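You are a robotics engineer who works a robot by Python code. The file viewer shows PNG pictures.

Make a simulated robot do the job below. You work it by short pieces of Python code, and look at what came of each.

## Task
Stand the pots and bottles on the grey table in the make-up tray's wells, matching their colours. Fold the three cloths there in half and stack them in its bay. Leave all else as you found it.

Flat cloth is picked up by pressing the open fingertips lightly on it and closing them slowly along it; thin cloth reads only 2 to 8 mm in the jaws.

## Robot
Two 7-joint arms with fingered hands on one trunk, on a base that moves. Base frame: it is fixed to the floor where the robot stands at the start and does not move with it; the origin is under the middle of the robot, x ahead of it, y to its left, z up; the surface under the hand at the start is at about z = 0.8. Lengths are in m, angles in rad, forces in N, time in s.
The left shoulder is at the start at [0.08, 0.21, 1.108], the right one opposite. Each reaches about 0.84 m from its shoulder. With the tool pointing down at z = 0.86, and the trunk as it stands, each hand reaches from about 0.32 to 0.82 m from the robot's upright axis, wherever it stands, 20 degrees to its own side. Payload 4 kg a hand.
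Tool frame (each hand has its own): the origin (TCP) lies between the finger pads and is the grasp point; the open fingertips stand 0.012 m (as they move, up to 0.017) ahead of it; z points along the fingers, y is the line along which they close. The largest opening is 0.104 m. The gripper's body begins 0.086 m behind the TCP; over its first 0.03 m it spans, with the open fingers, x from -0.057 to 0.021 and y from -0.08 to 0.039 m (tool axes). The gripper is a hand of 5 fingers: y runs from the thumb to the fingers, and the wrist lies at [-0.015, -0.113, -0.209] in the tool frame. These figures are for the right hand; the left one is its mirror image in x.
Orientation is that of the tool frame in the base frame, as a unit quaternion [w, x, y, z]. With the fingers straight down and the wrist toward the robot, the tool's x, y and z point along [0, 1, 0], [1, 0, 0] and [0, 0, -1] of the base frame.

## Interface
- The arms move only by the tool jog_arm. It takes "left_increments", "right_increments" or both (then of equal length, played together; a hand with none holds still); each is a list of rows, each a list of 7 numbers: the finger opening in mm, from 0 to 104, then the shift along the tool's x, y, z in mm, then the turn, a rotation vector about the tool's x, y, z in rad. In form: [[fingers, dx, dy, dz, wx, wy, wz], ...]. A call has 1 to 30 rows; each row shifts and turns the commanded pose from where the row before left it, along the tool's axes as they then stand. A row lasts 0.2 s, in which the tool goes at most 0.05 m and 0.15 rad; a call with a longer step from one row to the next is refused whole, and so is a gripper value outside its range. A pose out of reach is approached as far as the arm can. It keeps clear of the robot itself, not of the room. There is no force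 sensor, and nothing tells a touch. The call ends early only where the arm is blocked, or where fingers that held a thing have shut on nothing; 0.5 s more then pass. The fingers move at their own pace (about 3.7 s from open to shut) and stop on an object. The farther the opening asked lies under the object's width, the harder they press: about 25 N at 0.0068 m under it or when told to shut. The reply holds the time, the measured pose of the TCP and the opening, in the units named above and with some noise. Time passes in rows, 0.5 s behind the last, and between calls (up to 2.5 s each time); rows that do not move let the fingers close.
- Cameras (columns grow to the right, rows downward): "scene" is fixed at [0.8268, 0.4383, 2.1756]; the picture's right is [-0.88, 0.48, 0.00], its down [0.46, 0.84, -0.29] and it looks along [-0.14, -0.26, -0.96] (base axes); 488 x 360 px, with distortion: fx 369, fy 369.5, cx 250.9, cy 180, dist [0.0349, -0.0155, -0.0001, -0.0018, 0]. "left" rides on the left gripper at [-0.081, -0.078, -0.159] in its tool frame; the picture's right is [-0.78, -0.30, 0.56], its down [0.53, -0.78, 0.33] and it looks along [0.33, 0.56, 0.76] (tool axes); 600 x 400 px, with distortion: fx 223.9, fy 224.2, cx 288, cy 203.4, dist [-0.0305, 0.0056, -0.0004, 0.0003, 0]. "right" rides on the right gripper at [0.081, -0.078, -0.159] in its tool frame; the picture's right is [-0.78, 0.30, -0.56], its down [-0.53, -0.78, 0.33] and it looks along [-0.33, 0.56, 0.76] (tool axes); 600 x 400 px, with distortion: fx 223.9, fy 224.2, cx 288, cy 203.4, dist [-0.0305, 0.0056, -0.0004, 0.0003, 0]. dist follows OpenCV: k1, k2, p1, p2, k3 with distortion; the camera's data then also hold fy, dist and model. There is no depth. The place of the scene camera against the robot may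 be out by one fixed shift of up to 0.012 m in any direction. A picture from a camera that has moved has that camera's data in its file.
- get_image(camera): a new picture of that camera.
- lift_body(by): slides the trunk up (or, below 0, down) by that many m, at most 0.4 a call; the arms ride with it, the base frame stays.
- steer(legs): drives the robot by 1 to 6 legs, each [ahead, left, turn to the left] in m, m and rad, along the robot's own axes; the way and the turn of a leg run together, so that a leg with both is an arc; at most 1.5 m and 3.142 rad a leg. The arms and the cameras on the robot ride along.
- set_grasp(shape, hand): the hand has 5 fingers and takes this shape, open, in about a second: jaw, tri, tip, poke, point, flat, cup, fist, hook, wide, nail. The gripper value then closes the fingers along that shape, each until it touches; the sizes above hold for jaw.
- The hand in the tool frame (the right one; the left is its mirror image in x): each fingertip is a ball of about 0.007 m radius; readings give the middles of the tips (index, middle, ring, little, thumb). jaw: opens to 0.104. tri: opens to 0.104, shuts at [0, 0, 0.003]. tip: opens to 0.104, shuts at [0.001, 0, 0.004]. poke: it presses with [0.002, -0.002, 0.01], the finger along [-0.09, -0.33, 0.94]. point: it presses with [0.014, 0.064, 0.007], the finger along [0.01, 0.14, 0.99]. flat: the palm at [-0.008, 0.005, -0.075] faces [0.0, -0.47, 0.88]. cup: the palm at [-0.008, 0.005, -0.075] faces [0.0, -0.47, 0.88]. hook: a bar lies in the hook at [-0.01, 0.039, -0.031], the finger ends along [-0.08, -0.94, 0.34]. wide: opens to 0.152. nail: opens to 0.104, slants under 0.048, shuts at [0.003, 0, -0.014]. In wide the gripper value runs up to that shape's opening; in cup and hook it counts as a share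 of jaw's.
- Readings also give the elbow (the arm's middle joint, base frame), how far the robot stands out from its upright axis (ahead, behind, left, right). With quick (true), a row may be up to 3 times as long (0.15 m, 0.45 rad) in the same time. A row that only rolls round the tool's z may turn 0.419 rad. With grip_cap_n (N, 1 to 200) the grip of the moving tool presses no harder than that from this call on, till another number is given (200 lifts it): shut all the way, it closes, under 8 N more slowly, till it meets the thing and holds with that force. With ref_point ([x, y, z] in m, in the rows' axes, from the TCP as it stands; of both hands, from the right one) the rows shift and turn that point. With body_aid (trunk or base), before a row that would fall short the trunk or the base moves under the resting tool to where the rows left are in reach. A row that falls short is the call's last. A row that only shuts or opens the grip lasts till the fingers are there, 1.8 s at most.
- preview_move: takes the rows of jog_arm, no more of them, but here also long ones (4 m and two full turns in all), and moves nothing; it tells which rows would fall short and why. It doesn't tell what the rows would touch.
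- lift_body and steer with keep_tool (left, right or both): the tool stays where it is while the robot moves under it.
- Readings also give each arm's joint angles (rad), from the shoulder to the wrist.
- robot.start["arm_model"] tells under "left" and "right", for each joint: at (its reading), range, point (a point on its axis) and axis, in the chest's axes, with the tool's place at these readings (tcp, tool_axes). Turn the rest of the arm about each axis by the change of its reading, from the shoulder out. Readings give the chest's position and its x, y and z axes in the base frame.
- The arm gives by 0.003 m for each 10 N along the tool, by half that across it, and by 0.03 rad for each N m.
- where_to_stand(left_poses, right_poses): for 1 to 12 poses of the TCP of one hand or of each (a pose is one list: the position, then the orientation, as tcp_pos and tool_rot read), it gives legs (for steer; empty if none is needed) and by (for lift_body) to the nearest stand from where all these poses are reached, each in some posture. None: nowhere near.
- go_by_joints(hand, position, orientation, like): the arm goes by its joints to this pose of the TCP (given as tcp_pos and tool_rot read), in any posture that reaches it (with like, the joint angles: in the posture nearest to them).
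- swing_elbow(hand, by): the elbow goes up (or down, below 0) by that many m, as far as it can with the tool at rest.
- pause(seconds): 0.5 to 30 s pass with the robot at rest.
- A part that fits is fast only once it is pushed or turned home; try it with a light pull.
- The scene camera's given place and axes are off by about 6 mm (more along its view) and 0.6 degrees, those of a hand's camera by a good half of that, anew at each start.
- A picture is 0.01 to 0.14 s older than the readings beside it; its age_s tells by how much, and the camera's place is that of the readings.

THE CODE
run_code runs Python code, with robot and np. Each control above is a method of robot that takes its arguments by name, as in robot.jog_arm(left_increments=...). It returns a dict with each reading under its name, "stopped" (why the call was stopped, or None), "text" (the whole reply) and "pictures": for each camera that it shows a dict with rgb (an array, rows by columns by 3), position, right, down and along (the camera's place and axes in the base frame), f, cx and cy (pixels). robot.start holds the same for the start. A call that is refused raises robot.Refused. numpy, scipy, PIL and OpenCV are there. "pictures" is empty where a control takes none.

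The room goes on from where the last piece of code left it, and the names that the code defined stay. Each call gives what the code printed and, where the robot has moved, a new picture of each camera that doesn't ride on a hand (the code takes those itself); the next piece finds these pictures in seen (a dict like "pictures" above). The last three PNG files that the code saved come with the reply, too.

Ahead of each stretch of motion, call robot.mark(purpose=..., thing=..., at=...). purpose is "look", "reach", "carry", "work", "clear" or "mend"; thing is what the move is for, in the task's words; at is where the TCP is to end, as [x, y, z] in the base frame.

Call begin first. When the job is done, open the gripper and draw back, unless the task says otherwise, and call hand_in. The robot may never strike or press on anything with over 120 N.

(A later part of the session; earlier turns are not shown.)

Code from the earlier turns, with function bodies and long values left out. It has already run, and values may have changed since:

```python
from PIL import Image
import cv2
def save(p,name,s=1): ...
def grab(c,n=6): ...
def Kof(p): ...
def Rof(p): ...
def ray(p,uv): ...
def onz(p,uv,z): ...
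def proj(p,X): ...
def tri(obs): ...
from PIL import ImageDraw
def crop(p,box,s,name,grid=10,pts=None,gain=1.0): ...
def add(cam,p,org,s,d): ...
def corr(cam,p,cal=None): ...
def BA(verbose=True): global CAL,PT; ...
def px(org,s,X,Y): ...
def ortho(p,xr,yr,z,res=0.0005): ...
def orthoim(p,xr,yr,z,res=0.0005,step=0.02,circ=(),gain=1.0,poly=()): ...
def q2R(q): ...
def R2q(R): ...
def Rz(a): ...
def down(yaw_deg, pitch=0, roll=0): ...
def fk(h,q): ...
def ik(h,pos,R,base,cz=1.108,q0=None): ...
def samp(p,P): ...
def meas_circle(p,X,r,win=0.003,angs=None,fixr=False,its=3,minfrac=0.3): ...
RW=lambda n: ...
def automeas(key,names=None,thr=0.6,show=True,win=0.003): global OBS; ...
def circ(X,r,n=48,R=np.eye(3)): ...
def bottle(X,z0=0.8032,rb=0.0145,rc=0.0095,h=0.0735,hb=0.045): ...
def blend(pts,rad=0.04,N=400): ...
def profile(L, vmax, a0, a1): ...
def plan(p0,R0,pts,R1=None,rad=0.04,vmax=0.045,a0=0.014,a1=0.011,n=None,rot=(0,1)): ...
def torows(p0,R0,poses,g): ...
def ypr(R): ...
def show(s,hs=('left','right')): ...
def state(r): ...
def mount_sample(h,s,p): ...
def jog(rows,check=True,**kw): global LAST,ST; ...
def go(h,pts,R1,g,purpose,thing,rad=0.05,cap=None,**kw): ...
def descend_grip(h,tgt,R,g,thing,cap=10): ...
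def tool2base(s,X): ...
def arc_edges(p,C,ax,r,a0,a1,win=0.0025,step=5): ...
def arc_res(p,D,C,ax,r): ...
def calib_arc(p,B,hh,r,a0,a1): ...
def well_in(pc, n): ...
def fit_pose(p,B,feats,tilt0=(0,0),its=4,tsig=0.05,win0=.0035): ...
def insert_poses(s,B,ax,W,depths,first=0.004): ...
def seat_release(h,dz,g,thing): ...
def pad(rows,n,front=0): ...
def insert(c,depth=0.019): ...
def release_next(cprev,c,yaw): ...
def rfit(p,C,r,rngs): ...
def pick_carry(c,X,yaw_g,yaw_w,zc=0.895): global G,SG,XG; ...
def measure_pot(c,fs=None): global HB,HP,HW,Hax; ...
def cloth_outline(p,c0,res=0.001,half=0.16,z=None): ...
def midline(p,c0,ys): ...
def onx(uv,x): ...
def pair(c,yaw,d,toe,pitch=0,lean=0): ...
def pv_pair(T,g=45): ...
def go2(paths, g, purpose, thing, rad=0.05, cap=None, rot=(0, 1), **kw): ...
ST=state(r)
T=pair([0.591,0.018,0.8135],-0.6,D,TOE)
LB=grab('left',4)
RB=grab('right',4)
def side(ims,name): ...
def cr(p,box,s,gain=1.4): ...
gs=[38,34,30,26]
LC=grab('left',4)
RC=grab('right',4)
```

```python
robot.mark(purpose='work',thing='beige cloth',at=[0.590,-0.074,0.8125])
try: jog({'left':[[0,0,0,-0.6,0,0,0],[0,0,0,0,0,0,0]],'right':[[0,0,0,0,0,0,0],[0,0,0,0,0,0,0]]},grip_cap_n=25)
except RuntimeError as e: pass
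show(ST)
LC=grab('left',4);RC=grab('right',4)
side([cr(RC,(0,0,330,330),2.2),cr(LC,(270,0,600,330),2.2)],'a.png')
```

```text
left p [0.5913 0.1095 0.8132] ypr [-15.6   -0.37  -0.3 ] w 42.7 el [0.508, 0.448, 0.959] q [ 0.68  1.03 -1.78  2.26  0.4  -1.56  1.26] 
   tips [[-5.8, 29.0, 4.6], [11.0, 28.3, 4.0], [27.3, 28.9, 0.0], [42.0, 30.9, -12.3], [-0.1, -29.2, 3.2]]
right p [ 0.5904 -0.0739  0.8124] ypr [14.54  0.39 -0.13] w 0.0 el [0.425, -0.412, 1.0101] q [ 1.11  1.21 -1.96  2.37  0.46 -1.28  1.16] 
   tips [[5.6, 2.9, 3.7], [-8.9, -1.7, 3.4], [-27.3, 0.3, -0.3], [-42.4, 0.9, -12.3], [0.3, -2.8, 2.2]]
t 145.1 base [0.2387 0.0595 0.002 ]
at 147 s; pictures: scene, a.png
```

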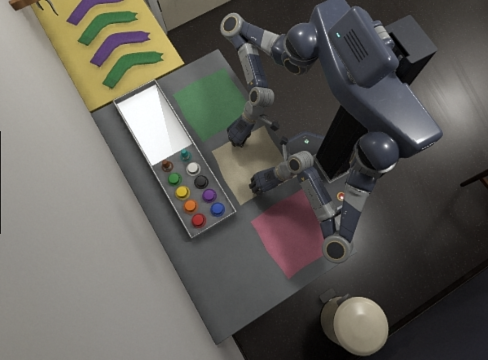

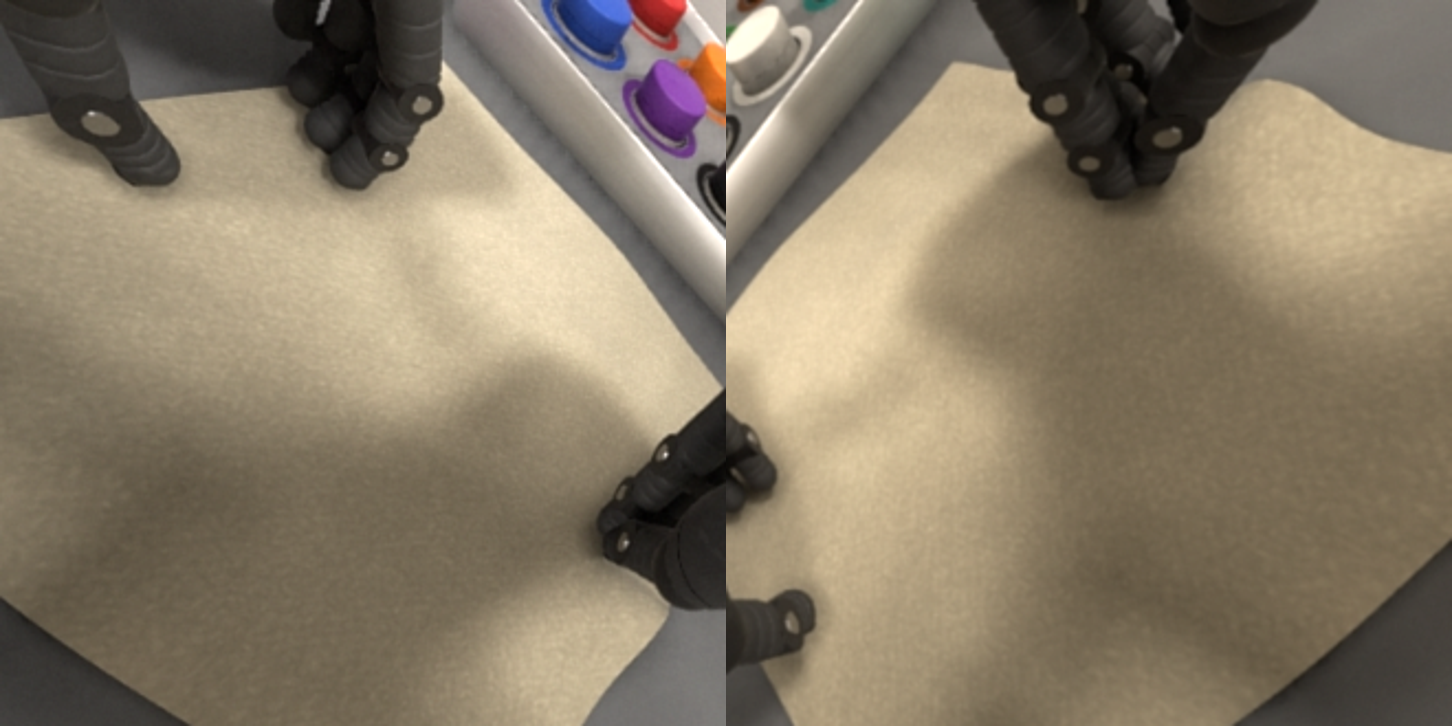

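```python
LC=grab('left',8);RC=grab('right',8)
side([cr(RC,(30,40,110,100),9,2.2),cr(RC,(130,40,210,100),9,2.2)],'a.png')
save(LC,'b.png',2); save(RC,'c.png',2)
```

```text
at 151 s; pictures: a.png, b.png, c.png
```

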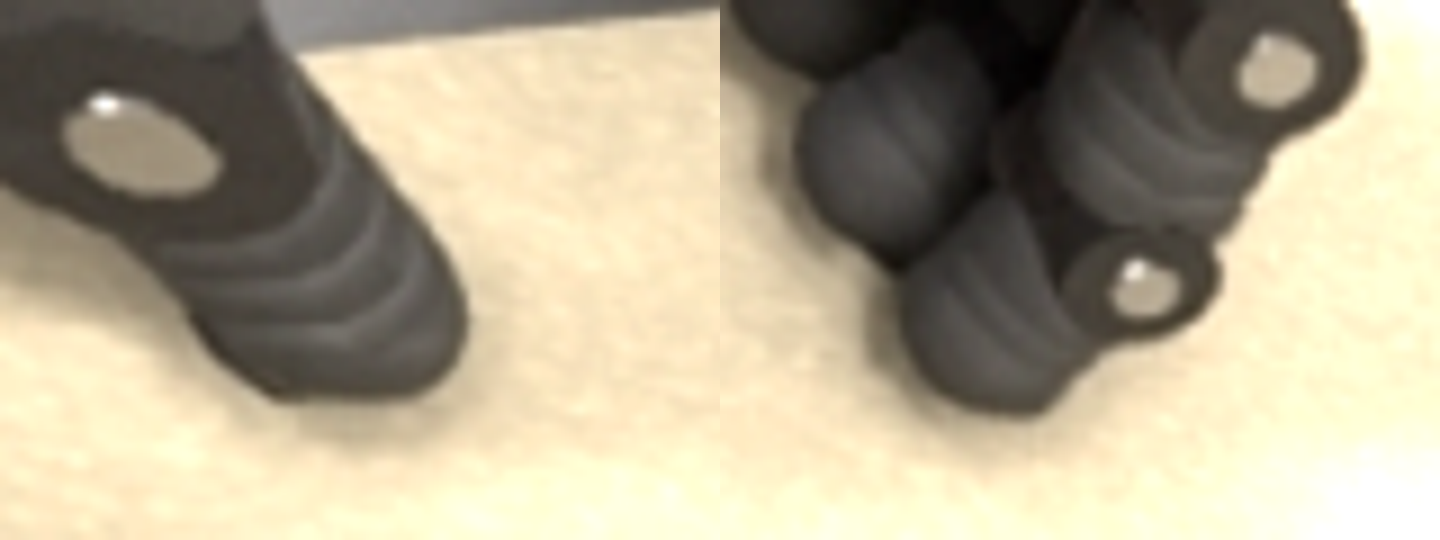

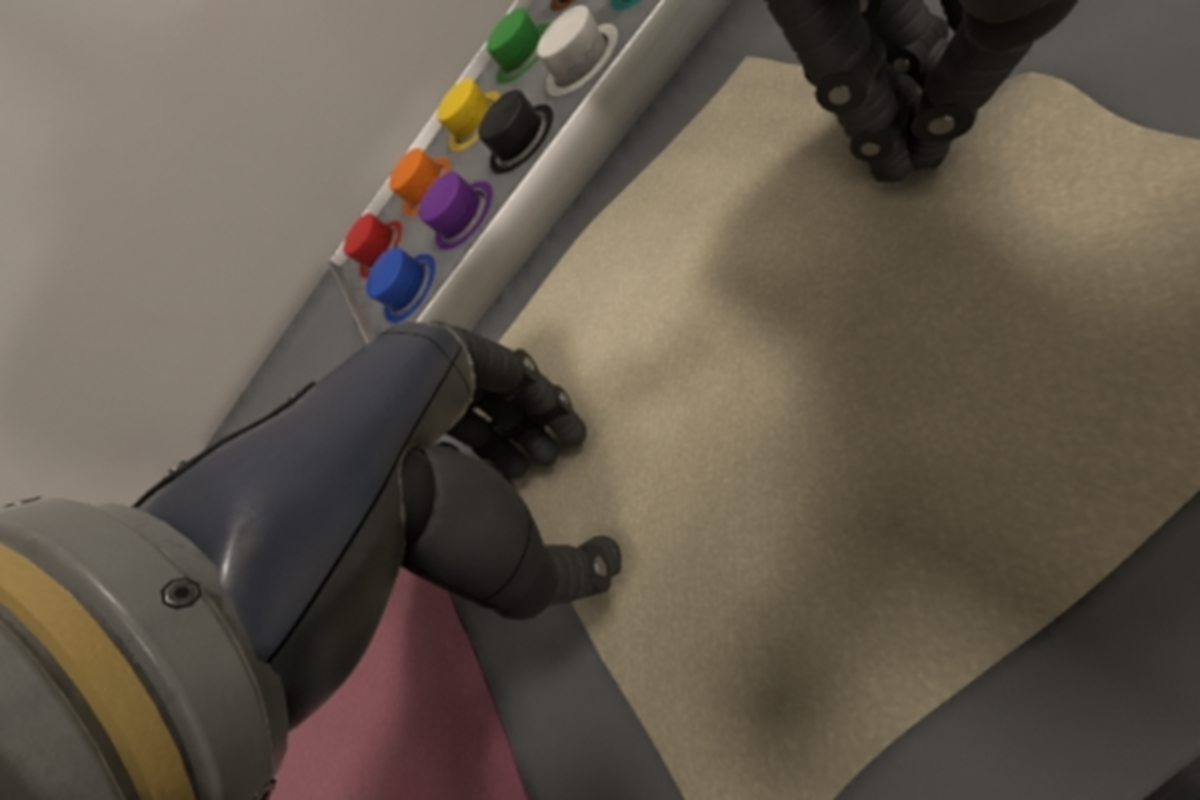

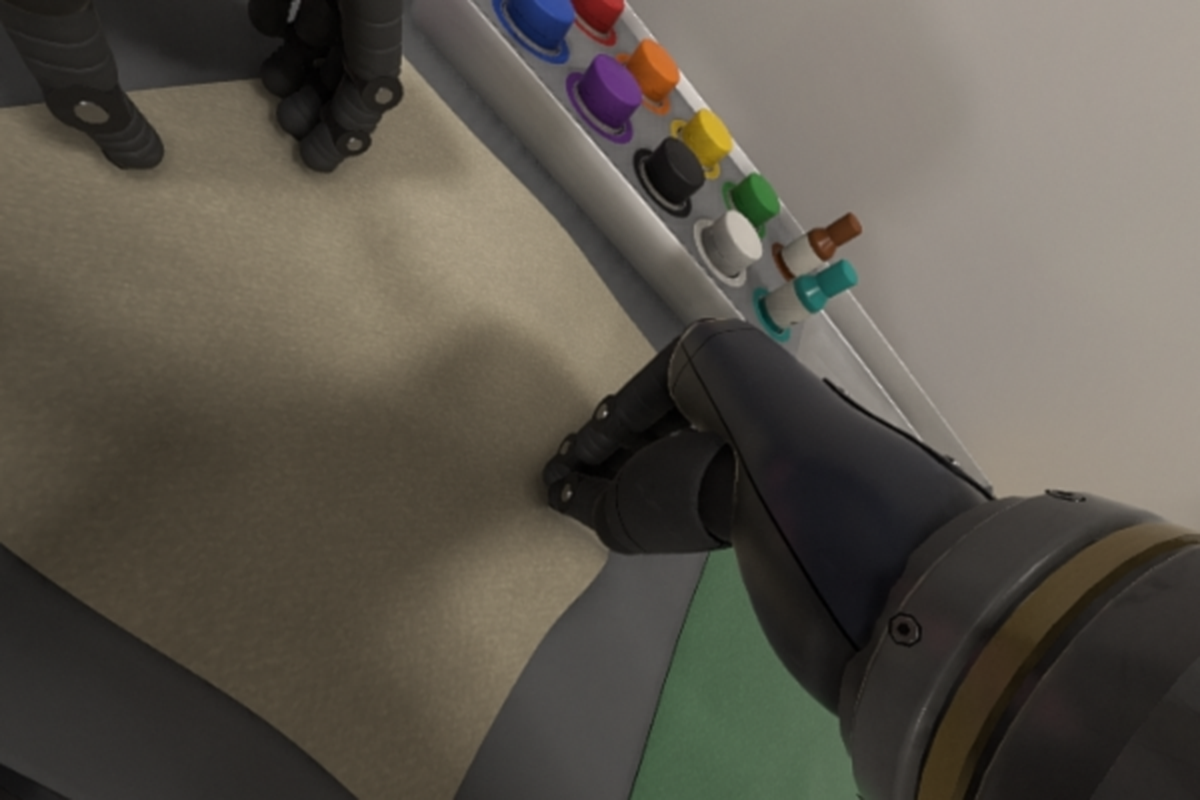

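```python
robot.mark(purpose='work',thing='beige cloth',at=[0.591,0.11,0.8122])
try: jog({'left':[[0,0,0,1.2,0,0,0],[0,0,0,0,0,0,0]]},grip_cap_n=200)
except RuntimeError as e: pass
show(ST)
LC=grab('left',2);RC=grab('right',2)
side([cr(RC,(0,0,330,330),2.2),cr(LC,(270,0,600,330),2.2)],'a.png')
```

```text
left p [0.5914 0.1095 0.8125] ypr [-15.6   -0.21  -0.27] w 42.7 el [0.507, 0.449, 0.958] q [ 0.68  1.03 -1.79  2.26  0.4  -1.56  1.26] 
   tips [[-5.8, 29.0, 4.6], [11.0, 28.3, 4.0], [27.3, 28.9, 0.0], [42.0, 30.9, -12.3], [-0.1, -29.2, 3.2]]
right p [ 0.5904 -0.0739  0.8124] ypr [14.54  0.39 -0.13] w 0.0 el [0.425, -0.412, 1.0101] q [ 1.11  1.21 -1.96  2.37  0.46 -1.28  1.16] 
   tips [[5.6, 2.9, 3.7], [-9.3, -2.2, 3.8], [-27.3, 0.3, -0.3], [-42.4, 0.9, -12.3], [0.3, -2.8, 2.2]]
t 152.1 base [0.2387 0.0595 0.002 ]
at 152 s; pictures: scene, a.png
```

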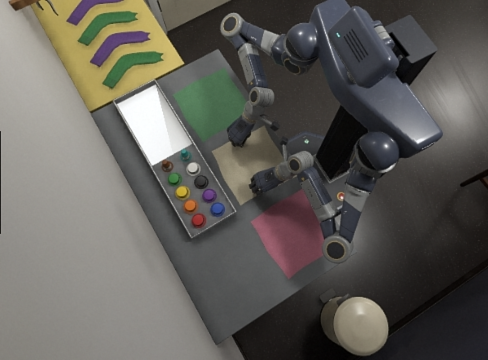

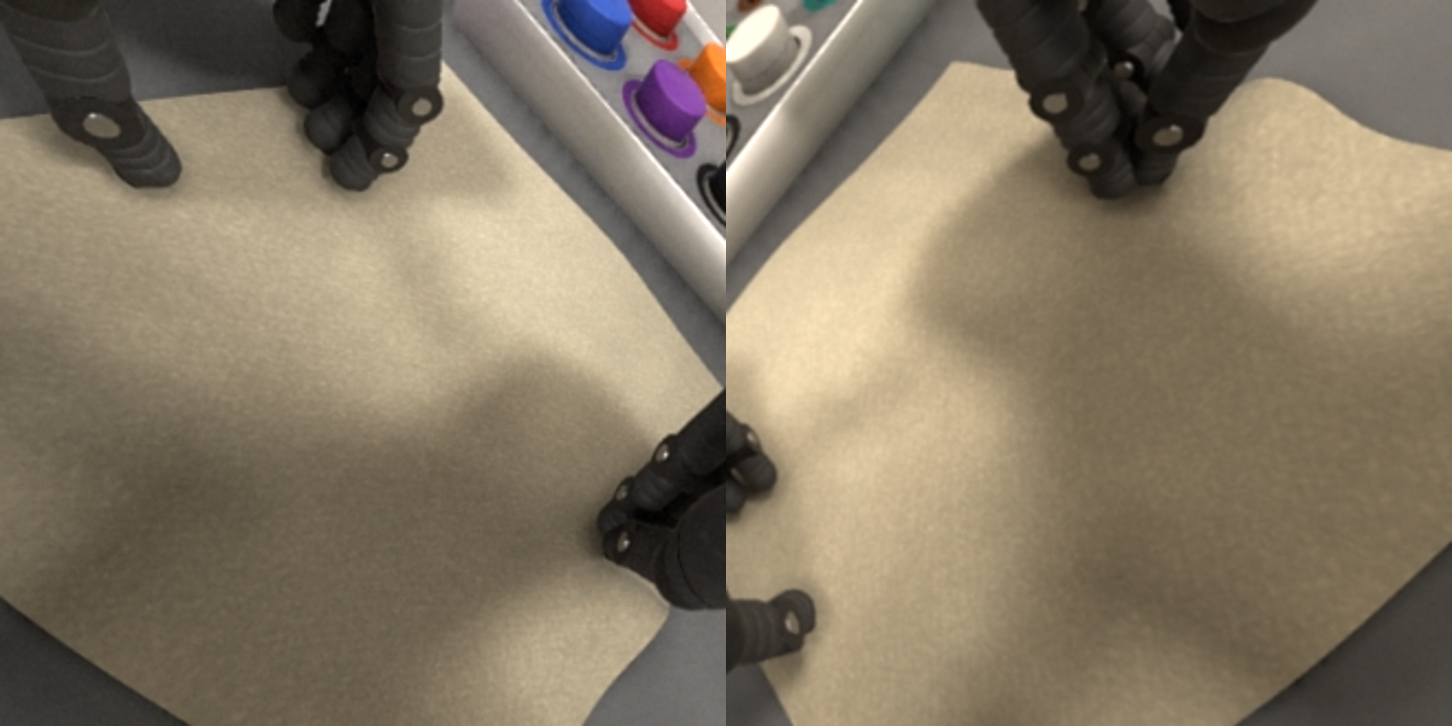

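```python
robot.mark(purpose='mend',thing='beige cloth',at=[0.590,-0.074,0.828])
try: jog({'left':[[0,0,0,-1.0,0,0,0],[0,0,0,-.5,0,0,0],[0,0,0,0,0,0,0]],'right':[[0,0,0,-4,0,0,0],[0,0,0,-6,0,0,0],[0,0,0,-5,0,0,0]]})
except RuntimeError as e: pass
show(ST)
LC=grab('left',2);RC=grab('right',2)
side([cr(RC,(0,0,330,330),2.2),cr(LC,(270,0,600,330),2.2)],'a.png')
```

```text
left p [0.5914 0.1098 0.8131] ypr [-15.6   -0.37  -0.3 ] w 42.7 el [0.508, 0.449, 0.959] q [ 0.68  1.03 -1.79  2.26  0.4  -1.57  1.26] 
   tips [[-5.8, 29.0, 4.6], [11.0, 28.3, 4.0], [27.3, 28.9, 0.0], [42.0, 30.9, -12.3], [-0.1, -29.2, 3.2]]
right p [ 0.5906 -0.0734  0.8267] ypr [14.54  0.39 -0.13] w 0.0 el [0.43, -0.412, 1.015] q [ 1.1   1.23 -1.89  2.39  0.52 -1.32  1.15] 
   tips [[6.1, 4.2, 5.5], [-10.3, 1.6, 4.7], [-27.3, 3.5, 0.0], [-42.0, 4.1, -12.0], [-0.8, -4.4, 2.5]]
t 153.2 base [0.2387 0.0595 0.002 ]
at 154 s; pictures: scene, a.png
```

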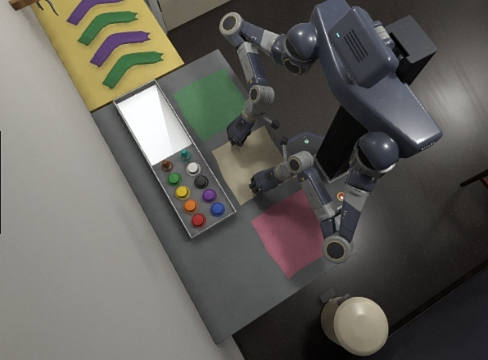

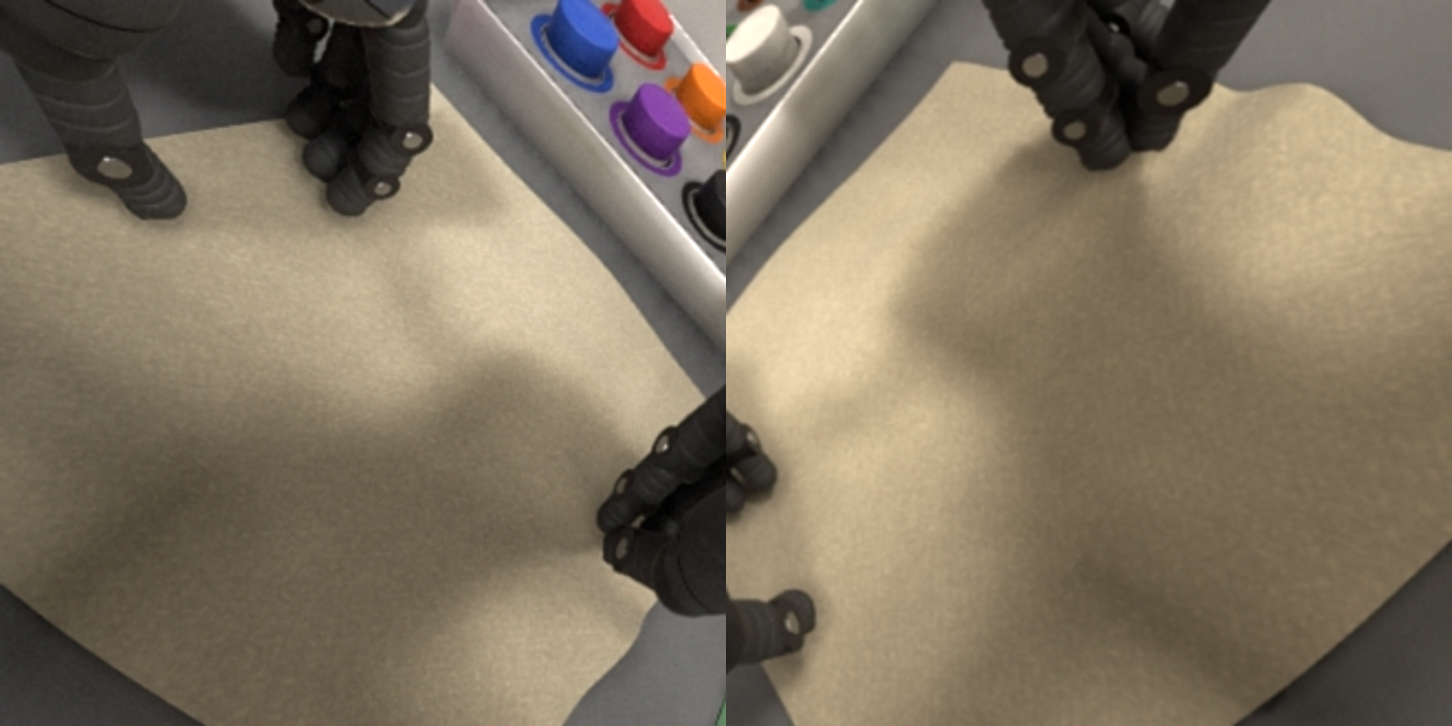

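```python
robot.mark(purpose='mend',thing='beige cloth',at=[0.591,0.11,0.8135])
try:
    jog({'left':[[50,0,0,-.5,0,0,0],[50,0,0,0,0,0,0]]}); show(ST,['left'])
    jog({'left':[[0,0,0,0.5,0,0,0],[0,0,0,0,0,0,0]]},grip_cap_n=25)
except RuntimeError as e: pass
show(ST)
LC=grab('left',2);RC=grab('right',2)
side([cr(RC,(0,0,330,330),2.2),cr(LC,(270,0,600,330),2.2)],'a.png')
```

```text
left p [0.5914 0.1099 0.8137] ypr [-15.6   -0.37  -0.3 ] w 48.9 el [0.508, 0.449, 0.959] q [ 0.68  1.03 -1.78  2.26  0.41 -1.57  1.26] 
   tips [[-5.9, 32.7, 4.3], [11.7, 32.2, 4.0], [26.5, 33.4, 0.0], [42.4, 33.9, -12.4], [-0.8, -32.6, 2.7]]
t 155.1 base [0.2387 0.0595 0.002 ]
left p [0.5913 0.1099 0.8136] ypr [-15.6   -0.37  -0.3 ] w 0.0 el [0.508, 0.449, 0.959] q [ 0.68  1.03 -1.78  2.26  0.41 -1.57  1.26] 
   tips [[-6.9, 7.4, 3.6], [10.8, 3.3, 3.5], [26.2, 4.0, 1.6], [42.8, 6.0, -11.6], [0.0, -1.3, 0.9]]
right p [ 0.5905 -0.0735  0.8265] ypr [14.54  0.39 -0.13] w 0.0 el [0.429, -0.412, 1.015] q [ 1.1   1.23 -1.89  2.39  0.52 -1.32  1.15] 
   tips [[7.1, 5.0, 4.3], [-10.5, 1.8, 3.0], [-27.3, 3.5, 0.0], [-42.0, 4.1, -12.0], [-1.5, -3.2, 1.9]]
t 157.8 base [0.2387 0.0595 0.002 ]
at 158 s; pictures: scene, a.png
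```

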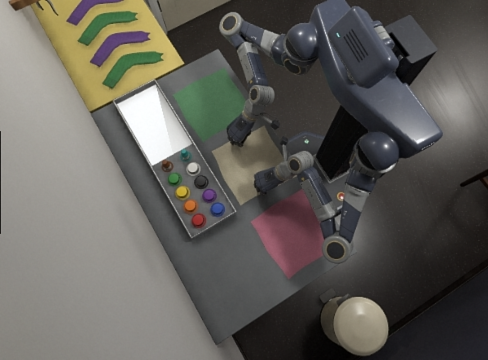

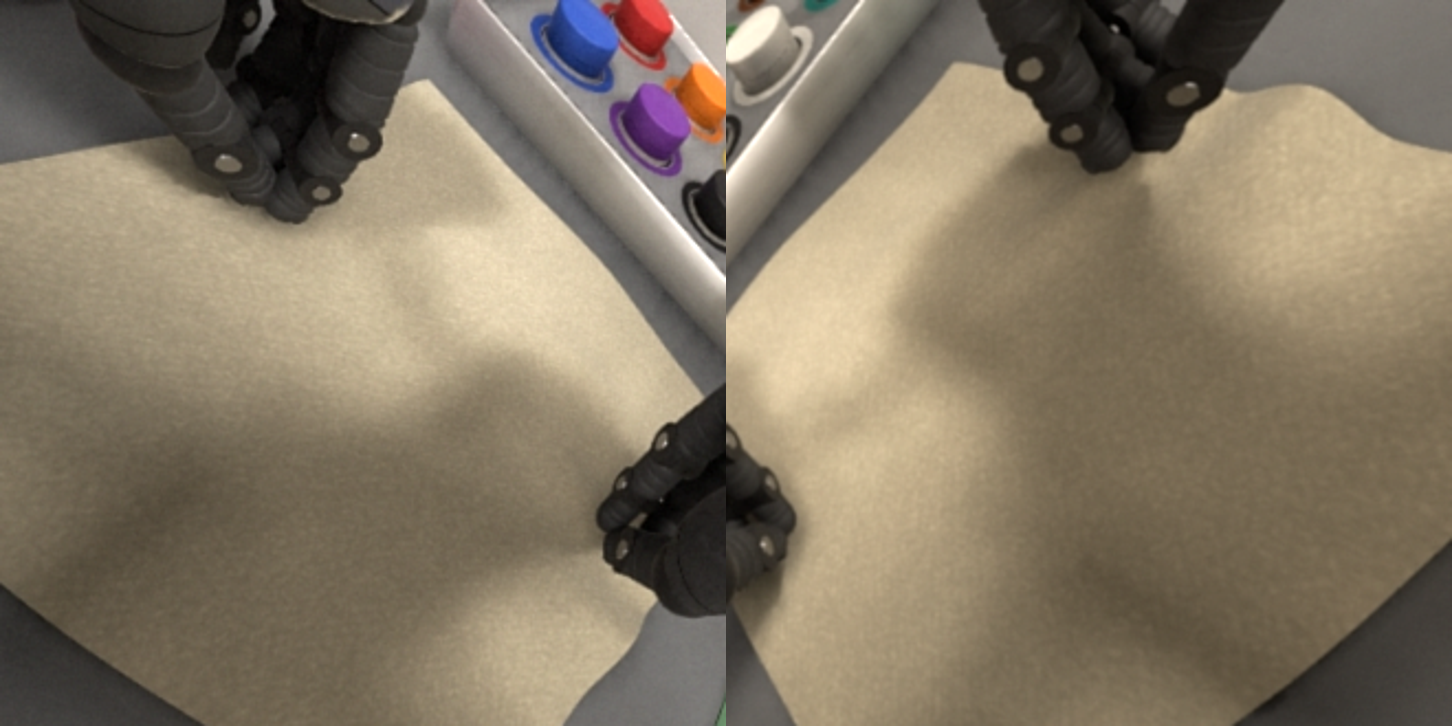

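```python
robot.mark(purpose='work',thing='beige cloth',at=[0.591,0.11,0.827])
try: jog({'left':[[0,0,0,-4,0,0,0],[0,0,0,-5,0,0,0],[0,0,0,-4.5,0,0,0]]})
except RuntimeError as e: pass
show(ST)
LC=grab('left',2);RC=grab('right',2)
side([cr(RC,(0,0,330,330),2.2),cr(LC,(270,0,600,330),2.2)],'a.png')
```

```text
left p [0.5911 0.1101 0.8268] ypr [-15.6   -0.37  -0.3 ] w 0.0 el [0.512, 0.446, 0.961] q [ 0.66  1.05 -1.73  2.28  0.45 -1.61  1.25] 
   tips [[-6.7, 6.7, 3.7], [10.8, 3.3, 3.5], [26.2, 4.0, 1.6], [42.8, 6.0, -11.6], [0.2, -3.5, 2.5]]
right p [ 0.5905 -0.0735  0.8265] ypr [14.54  0.39 -0.13] w 0.0 el [0.429, -0.412, 1.015] q [ 1.1   1.23 -1.89  2.39  0.52 -1.32  1.15] 
   tips [[7.1, 5.0, 4.3], [-10.5, 1.8, 3.0], [-27.3, 3.5, 0.0], [-42.0, 4.1, -12.0], [-1.5, -3.2, 1.9]]
t 158.8 base [0.2387 0.0595 0.002 ]
at 159 s; pictures: scene, a.png
```

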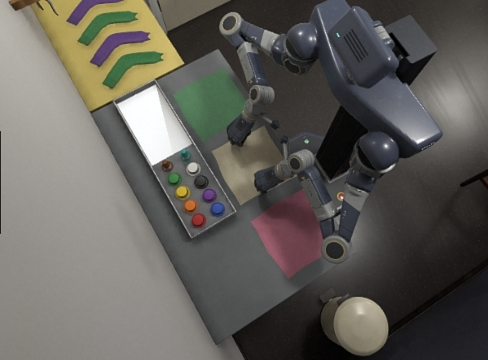

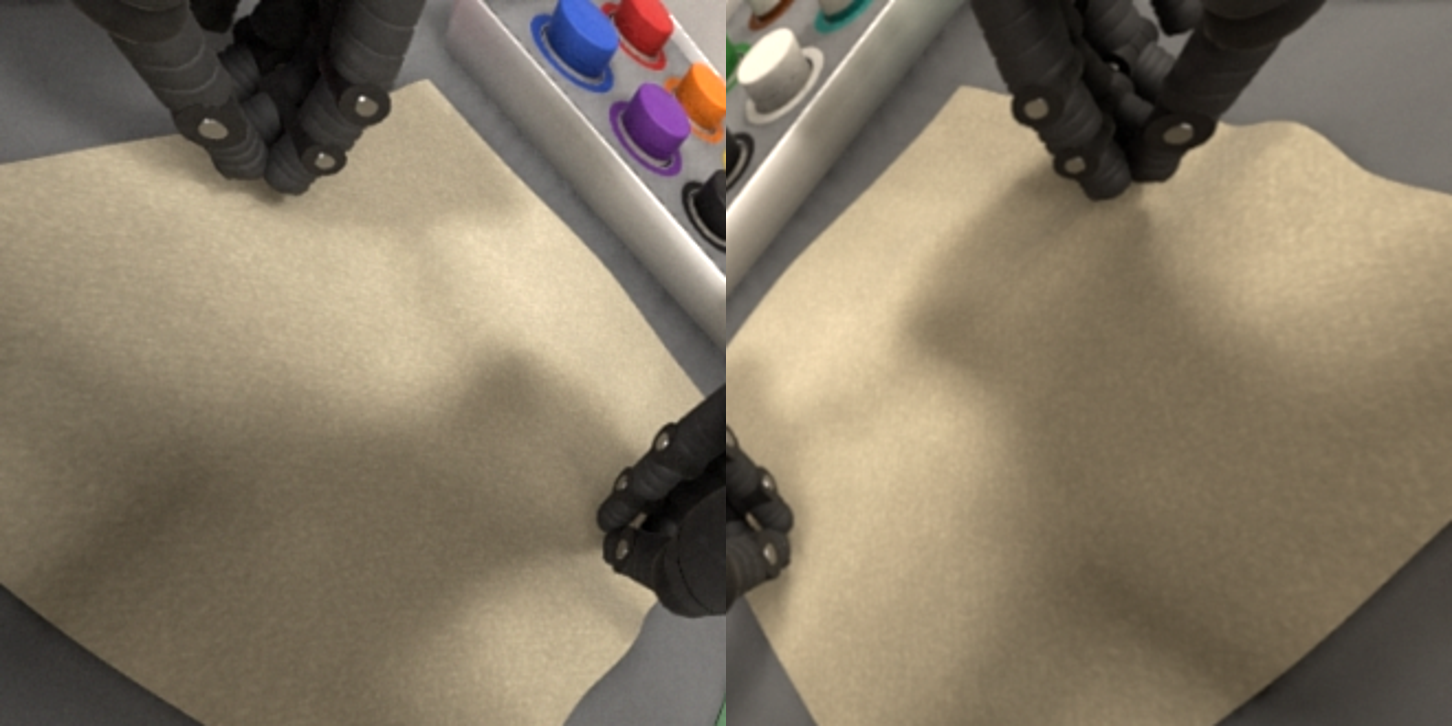

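```python
h='left'
Rl=down(-15.6,0.4,0)
robot.mark(purpose='mend',thing='beige cloth',at=[0.591,0.11,0.812])
s=ST[h]
poses=[(np.array([0.591,0.110,z]),Rl) for z in(0.826,0.824,0.822,0.820,0.818,0.817,0.816,0.815,0.814,0.813,0.8120)]
try:
    jog({h:torows(s['p'],s['R'],poses,50)}); show(ST,[h])
    robot.mark(purpose='work',thing='beige cloth',at=[0.591,0.11,0.812])
    jog({h:[[0,0,0,0,0,0,0]]})
except RuntimeError as e: pass
show(ST)
LC=grab('left',2);RC=grab('right',2)
side([cr(RC,(0,0,330,330),2.2),cr(LC,(270,0,600,330),2.2)],'a.png')
```

```text
left p [0.5911 0.1094 0.8127] ypr [-15.6    0.59  -0.16] w 49.4 el [0.506, 0.449, 0.956] q [ 0.68  1.02 -1.8   2.26  0.38 -1.56  1.26] 
   tips [[-5.1, 31.7, 4.6], [11.2, 32.6, 3.8], [27.9, 32.1, 0.6], [41.9, 34.6, -12.3], [-0.3, -33.3, 2.4]]
t 161.3 base [0.2387 0.0595 0.002 ]
STOPPED stopped in row 1 (left hand): the held thing left the tool; the commanded pose is now the measured one
t: 164.1
left_tcp_pos: [0.5912, 0.1097, 0.8119]
left_tool_rot: [0.005, 0.796, 0.605, 0.003]
left_width: 0.0
left_shape: jaw
left_fingertips: [[-0.0051, 0.0027, 0.0024], [0.0118, -0.0023, 0.0021], [0.0291, 0.0003, 0.001], [0.0428, 0.0019, -0.0118], [0.0001, -0.0098, 0.0016]]
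left_joint angles: [0.682, 1.025, -1.805, 2.262, 0.372, -1.564, 1.267]
left_elbow: [0.506, 0.449, 0.956]
right_tcp_pos: [0.5903, -0.0742, 0.827]
right_tool_rot: [0.003, 0.612, 0.791, 0.002]
right_width: 0.0
right_shape: jaw
right_fingertips: [[0.0071, 0.005, 0.0043], [-0.0105, 0.0018, 0.003], [-0.0273, 0.0035, 0.0], [-0.042, 0.0041, -0.012], [-0.0015, -0.0032, 0.0019]]
right_joint angles: [1.1, 1.234, -1.888, 2.391, 0.524, -1.316, 1.147]
right_elbow: [0.428, -0.412, 1.015]
left joints allow a turn about the tool's z of: [4.363, -0.524]
trunk travel left (down, up): [-0.483, 0.357]
robot x, y, heading: [0.2387, 0.0595, 0.002]
stands out: [0.4, 0.27, 0.45, 0.54]
chest position: [0.2389, 0.0605, 1.1082]
chest axes: [[1.0, -0.0016, -0.002], [0.0016, 1.0, 0.0003], [0.002, -0.0003, 1.0]]
stopped in row 1 (left hand): the held thing left the tool; the commanded pose is now the measured one
left p [0.5912 0.1097 0.8119] ypr [-15.53   0.66  -0.07] w 0.0 el [0.506, 0.449, 0.956] q [ 0.68  1.02 -1.8   2.26  0.37 -1.56  1.27] 
   tips [[-5.1, 2.7, 2.4], [11.8, -2.3, 2.1], [29.1, 0.3, 1.0], [42.8, 1.9, -11.8], [0.1, -9.8, 1.6]]
right p [ 0.5903 -0.0742  0.827 ] ypr [14.54  0.39 -0.13] w 0.0 el [0.428, -0.412, 1.015] q [ 1.1   1.23 -1.89  2.39  0.52 -1.32  1.15] 
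   tips [[7.1, 5.0, 4.3], [-10.5, 1.8, 3.0], [-27.3, 3.5, 0.0], [-42.0, 4.1, -12.0], [-1.5, -3.2, 1.9]]
t 164.1 base [0.2387 0.0595 0.002 ]
at 164 s; pictures: scene, a.png
```

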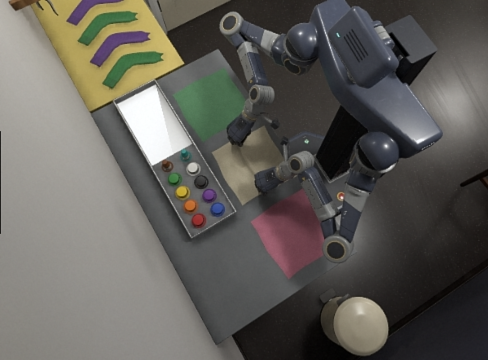

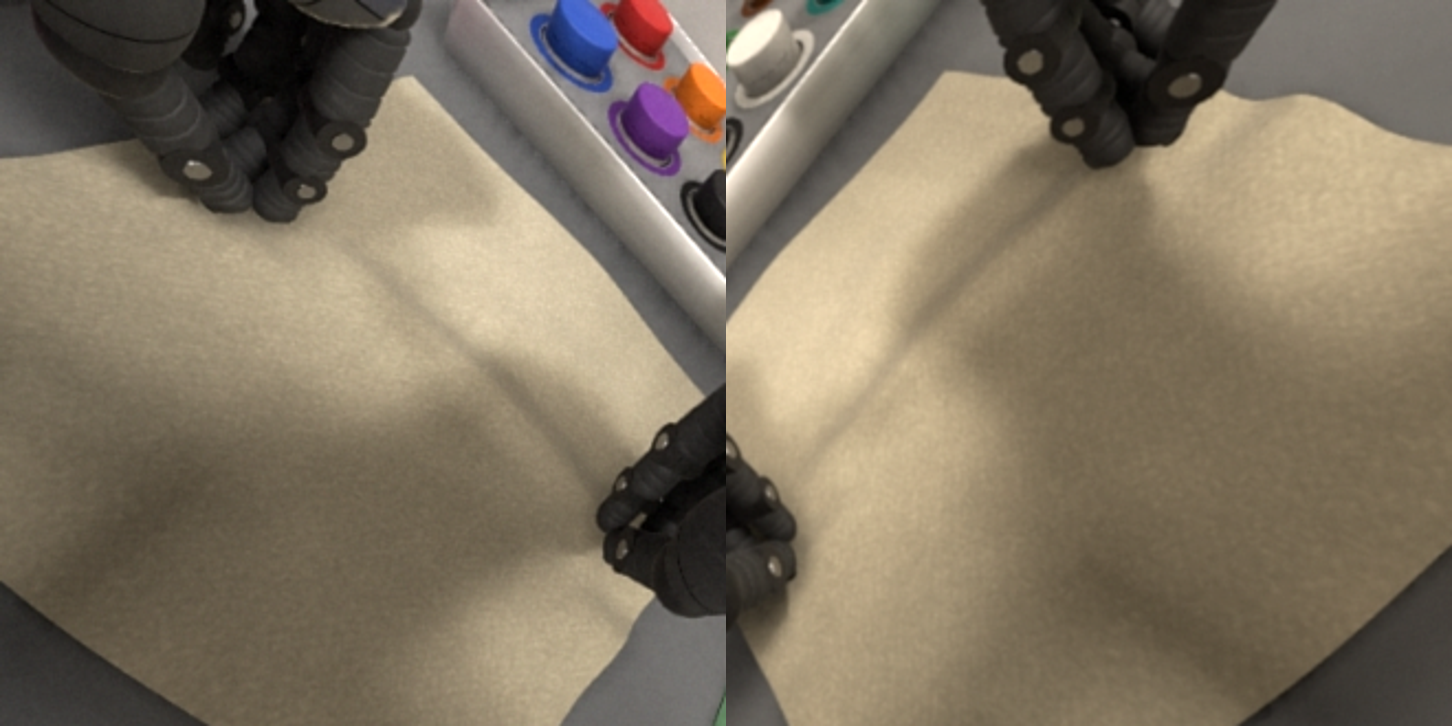

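```python
robot.mark(purpose='work',thing='beige cloth',at=[0.591,0.11,0.827])
try: jog({'left':[[0,0,0,-4,0,0,0],[0,0,0,-6,0,0,0],[0,0,0,-5,0,0,0]]})
except RuntimeError as e: pass
show(ST)
LC=grab('left',2);RC=grab('right',2)
side([cr(RC,(0,0,330,330),2.2),cr(LC,(270,0,600,330),2.2)],'a.png')
```

```text
left p [0.5909 0.1099 0.8264] ypr [-15.6    0.66  -0.07] w 0.0 el [0.511, 0.446, 0.959] q [ 0.66  1.04 -1.74  2.28  0.42 -1.61  1.25] 
   tips [[-5.9, 5.6, 5.6], [12.2, 0.2, 3.8], [28.5, 2.0, -0.3], [42.9, 2.9, -12.4], [-0.3, -4.3, 2.5]]
right p [ 0.5903 -0.0743  0.827 ] ypr [14.54  0.39 -0.13] w 0.0 el [0.428, -0.412, 1.015] q [ 1.1   1.23 -1.89  2.39  0.52 -1.32  1.15] 
   tips [[7.1, 5.0, 4.3], [-10.5, 1.8, 3.0], [-27.3, 3.5, 0.0], [-42.0, 4.1, -12.0], [-1.5, -3.2, 1.9]]
t 165.3 base [0.2387 0.0595 0.002 ]
at 166 s; pictures: scene, a.png
```

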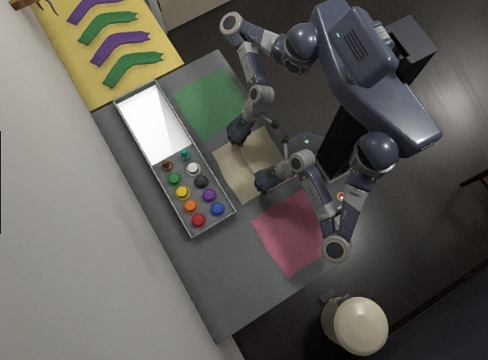

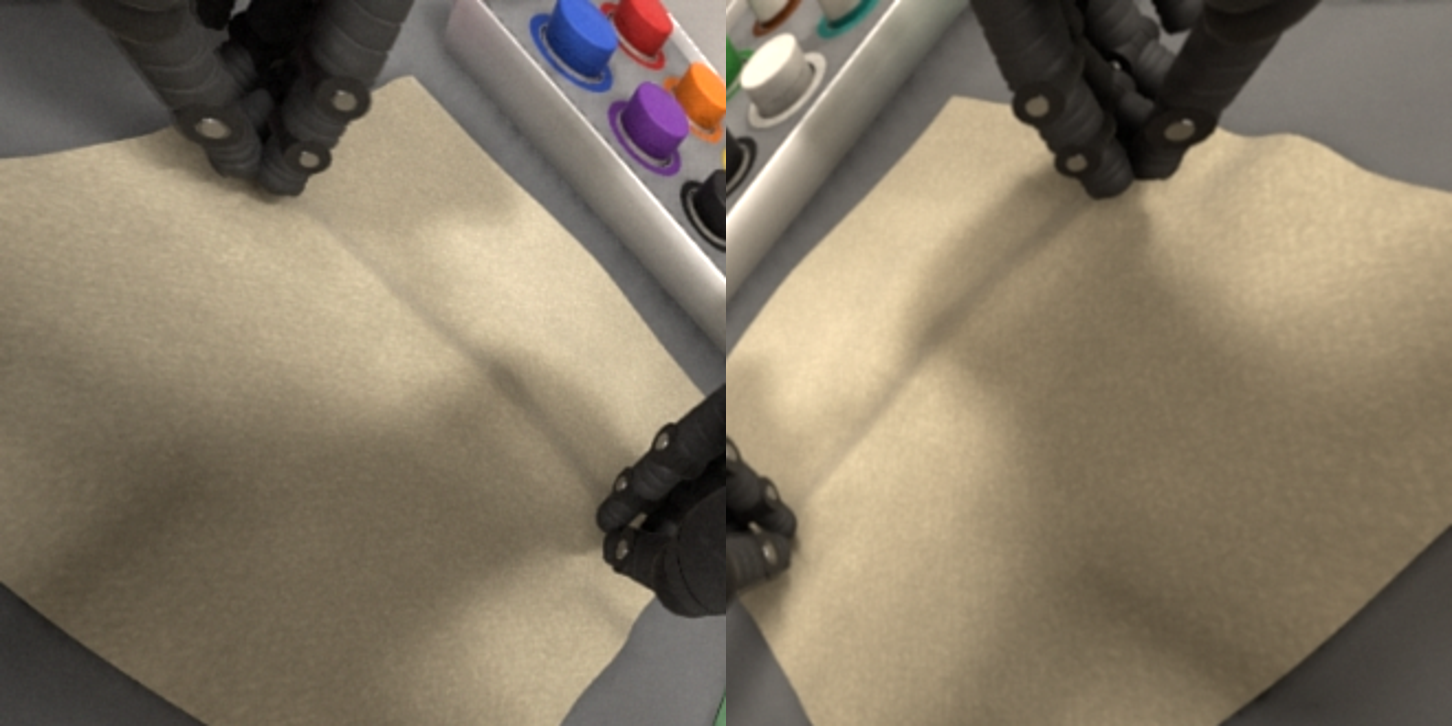

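```python
robot.mark(purpose='work',thing='beige cloth',at=[0.590,-0.074,0.852])
try: jog({h:[[0,0,0,-d,0,0,0] for d in(6,8,7,4)] for h in('left','right')})
except RuntimeError as e: pass
show(ST)
LC=grab('left',2);RC=grab('right',2)
save(LC,'a.png',2);save(RC,'b.png',2)
```

```text
left p [0.5905 0.1102 0.8516] ypr [-15.6    0.59  -0.16] w 0.0 el [0.521, 0.439, 0.965] q [ 0.62  1.07 -1.62  2.31  0.51 -1.69  1.24] 
   tips [[-6.7, 4.6, 4.7], [11.2, 3.5, 5.0], [27.7, 3.8, 1.2], [42.8, 6.4, -12.4], [1.8, -4.0, 2.9]]
right p [ 0.5898 -0.0745  0.8519] ypr [14.54  0.41  0.03] w 0.0 el [0.436, -0.412, 1.025] q [ 1.08  1.28 -1.76  2.42  0.65 -1.38  1.13] 
   tips [[7.1, 5.0, 4.3], [-10.5, 1.8, 3.0], [-27.3, 3.5, 0.0], [-42.0, 4.1, -12.0], [-1.5, -3.2, 1.9]]
t 167.0 base [0.2387 0.0595 0.002 ]
at 167 s; pictures: scene, a.png, b.png
```

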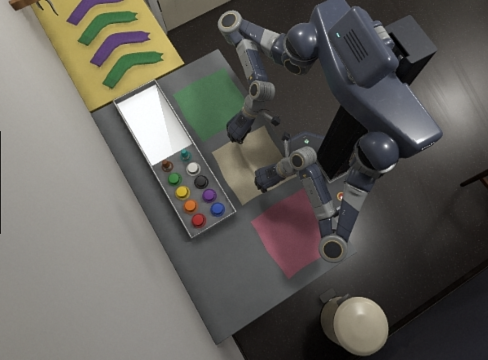

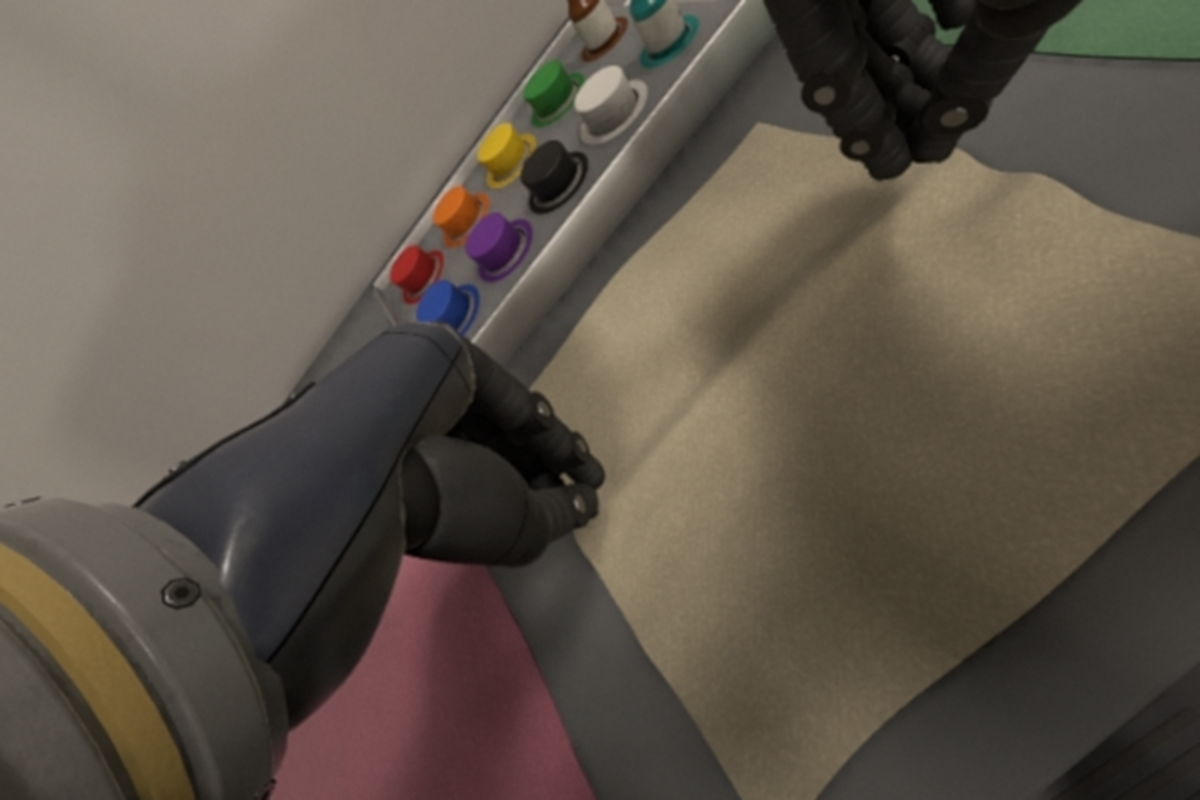

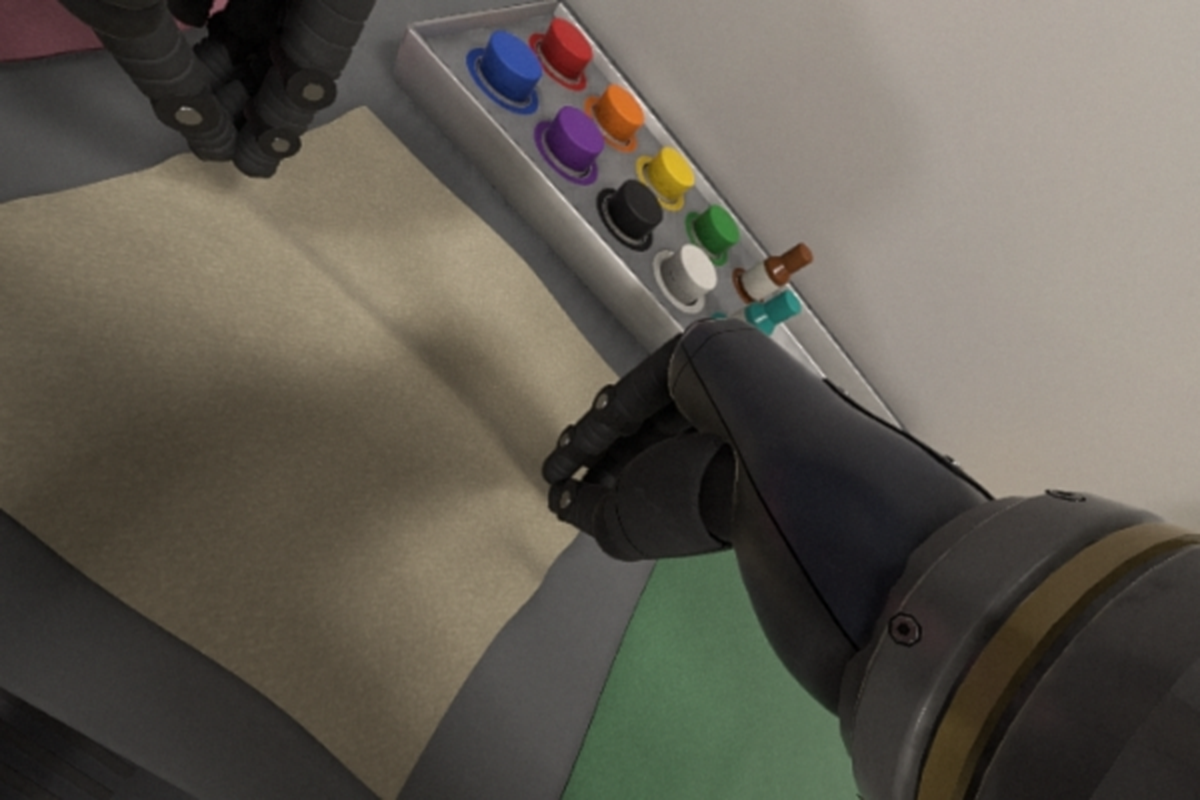

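```python
LC=grab('left',6);RC=grab('right',6);SC=grab('scene',8)
def sideview(p,y,xr,zr,res=0.0003,gain=1.6):
    xs=np.arange(xr[0],xr[1],res); zs_=np.arange(zr[1],zr[0],-res)
    Z,X=np.meshgrid(zs_,xs,indexing='ij'); P=np.stack([X,np.full_like(X,y),Z],-1)
    uv=proj(p,P.reshape(-1,3)).astype(np.float32)
    a=cv2.remap(p['rgb'],uv[:,0].reshape(X.shape),uv[:,1].reshape(X.shape),cv2.INTER_CUBIC)
    im=Image.fromarray(np.clip(a*gain,0,255).astype(np.uint8)); d=ImageDraw.Draw(im)
    for x in np.arange(np.ceil(xr[0]/.02)*.02,xr[1],.02): c=(x-xr[0])/res; d.line([c,0,c,8],fill='yellow'); d.text((c-10,10),'%.2f'%x,fill='yellow')
    for z in np.arange(np.ceil(zr[0]/.01)*.01,zr[1],.01): r=(zr[1]-z)/res; d.line([0,r,8,r],fill='yellow'); d.text((10,r-5),'%.2f'%z,fill='yellow')
    r=(zr[1]-.801)/res; d.line([0,r,im.width,r],fill='cyan')
    return im
def stack(ims,name):
    im=Image.new('RGB',(max(i.width for i in ims),sum(i.height for i in ims)));y=0
    for i in ims: im.paste(i,(0,y)); y+=i.height
    im.save(name)
stack([sideview(corr('left',LC),-0.107,(.44,.76),(.77,.88)),sideview(corr('right',RC),0.146,(.44,.76),(.77,.88))],'a.png')
orthoim(corr('scene',SC),(0.42,0.78),(-0.18,0.2),0.802,0.0004,0.02).save('b.png')
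```

```text
at 167 s; pictures: a.png, b.png
```

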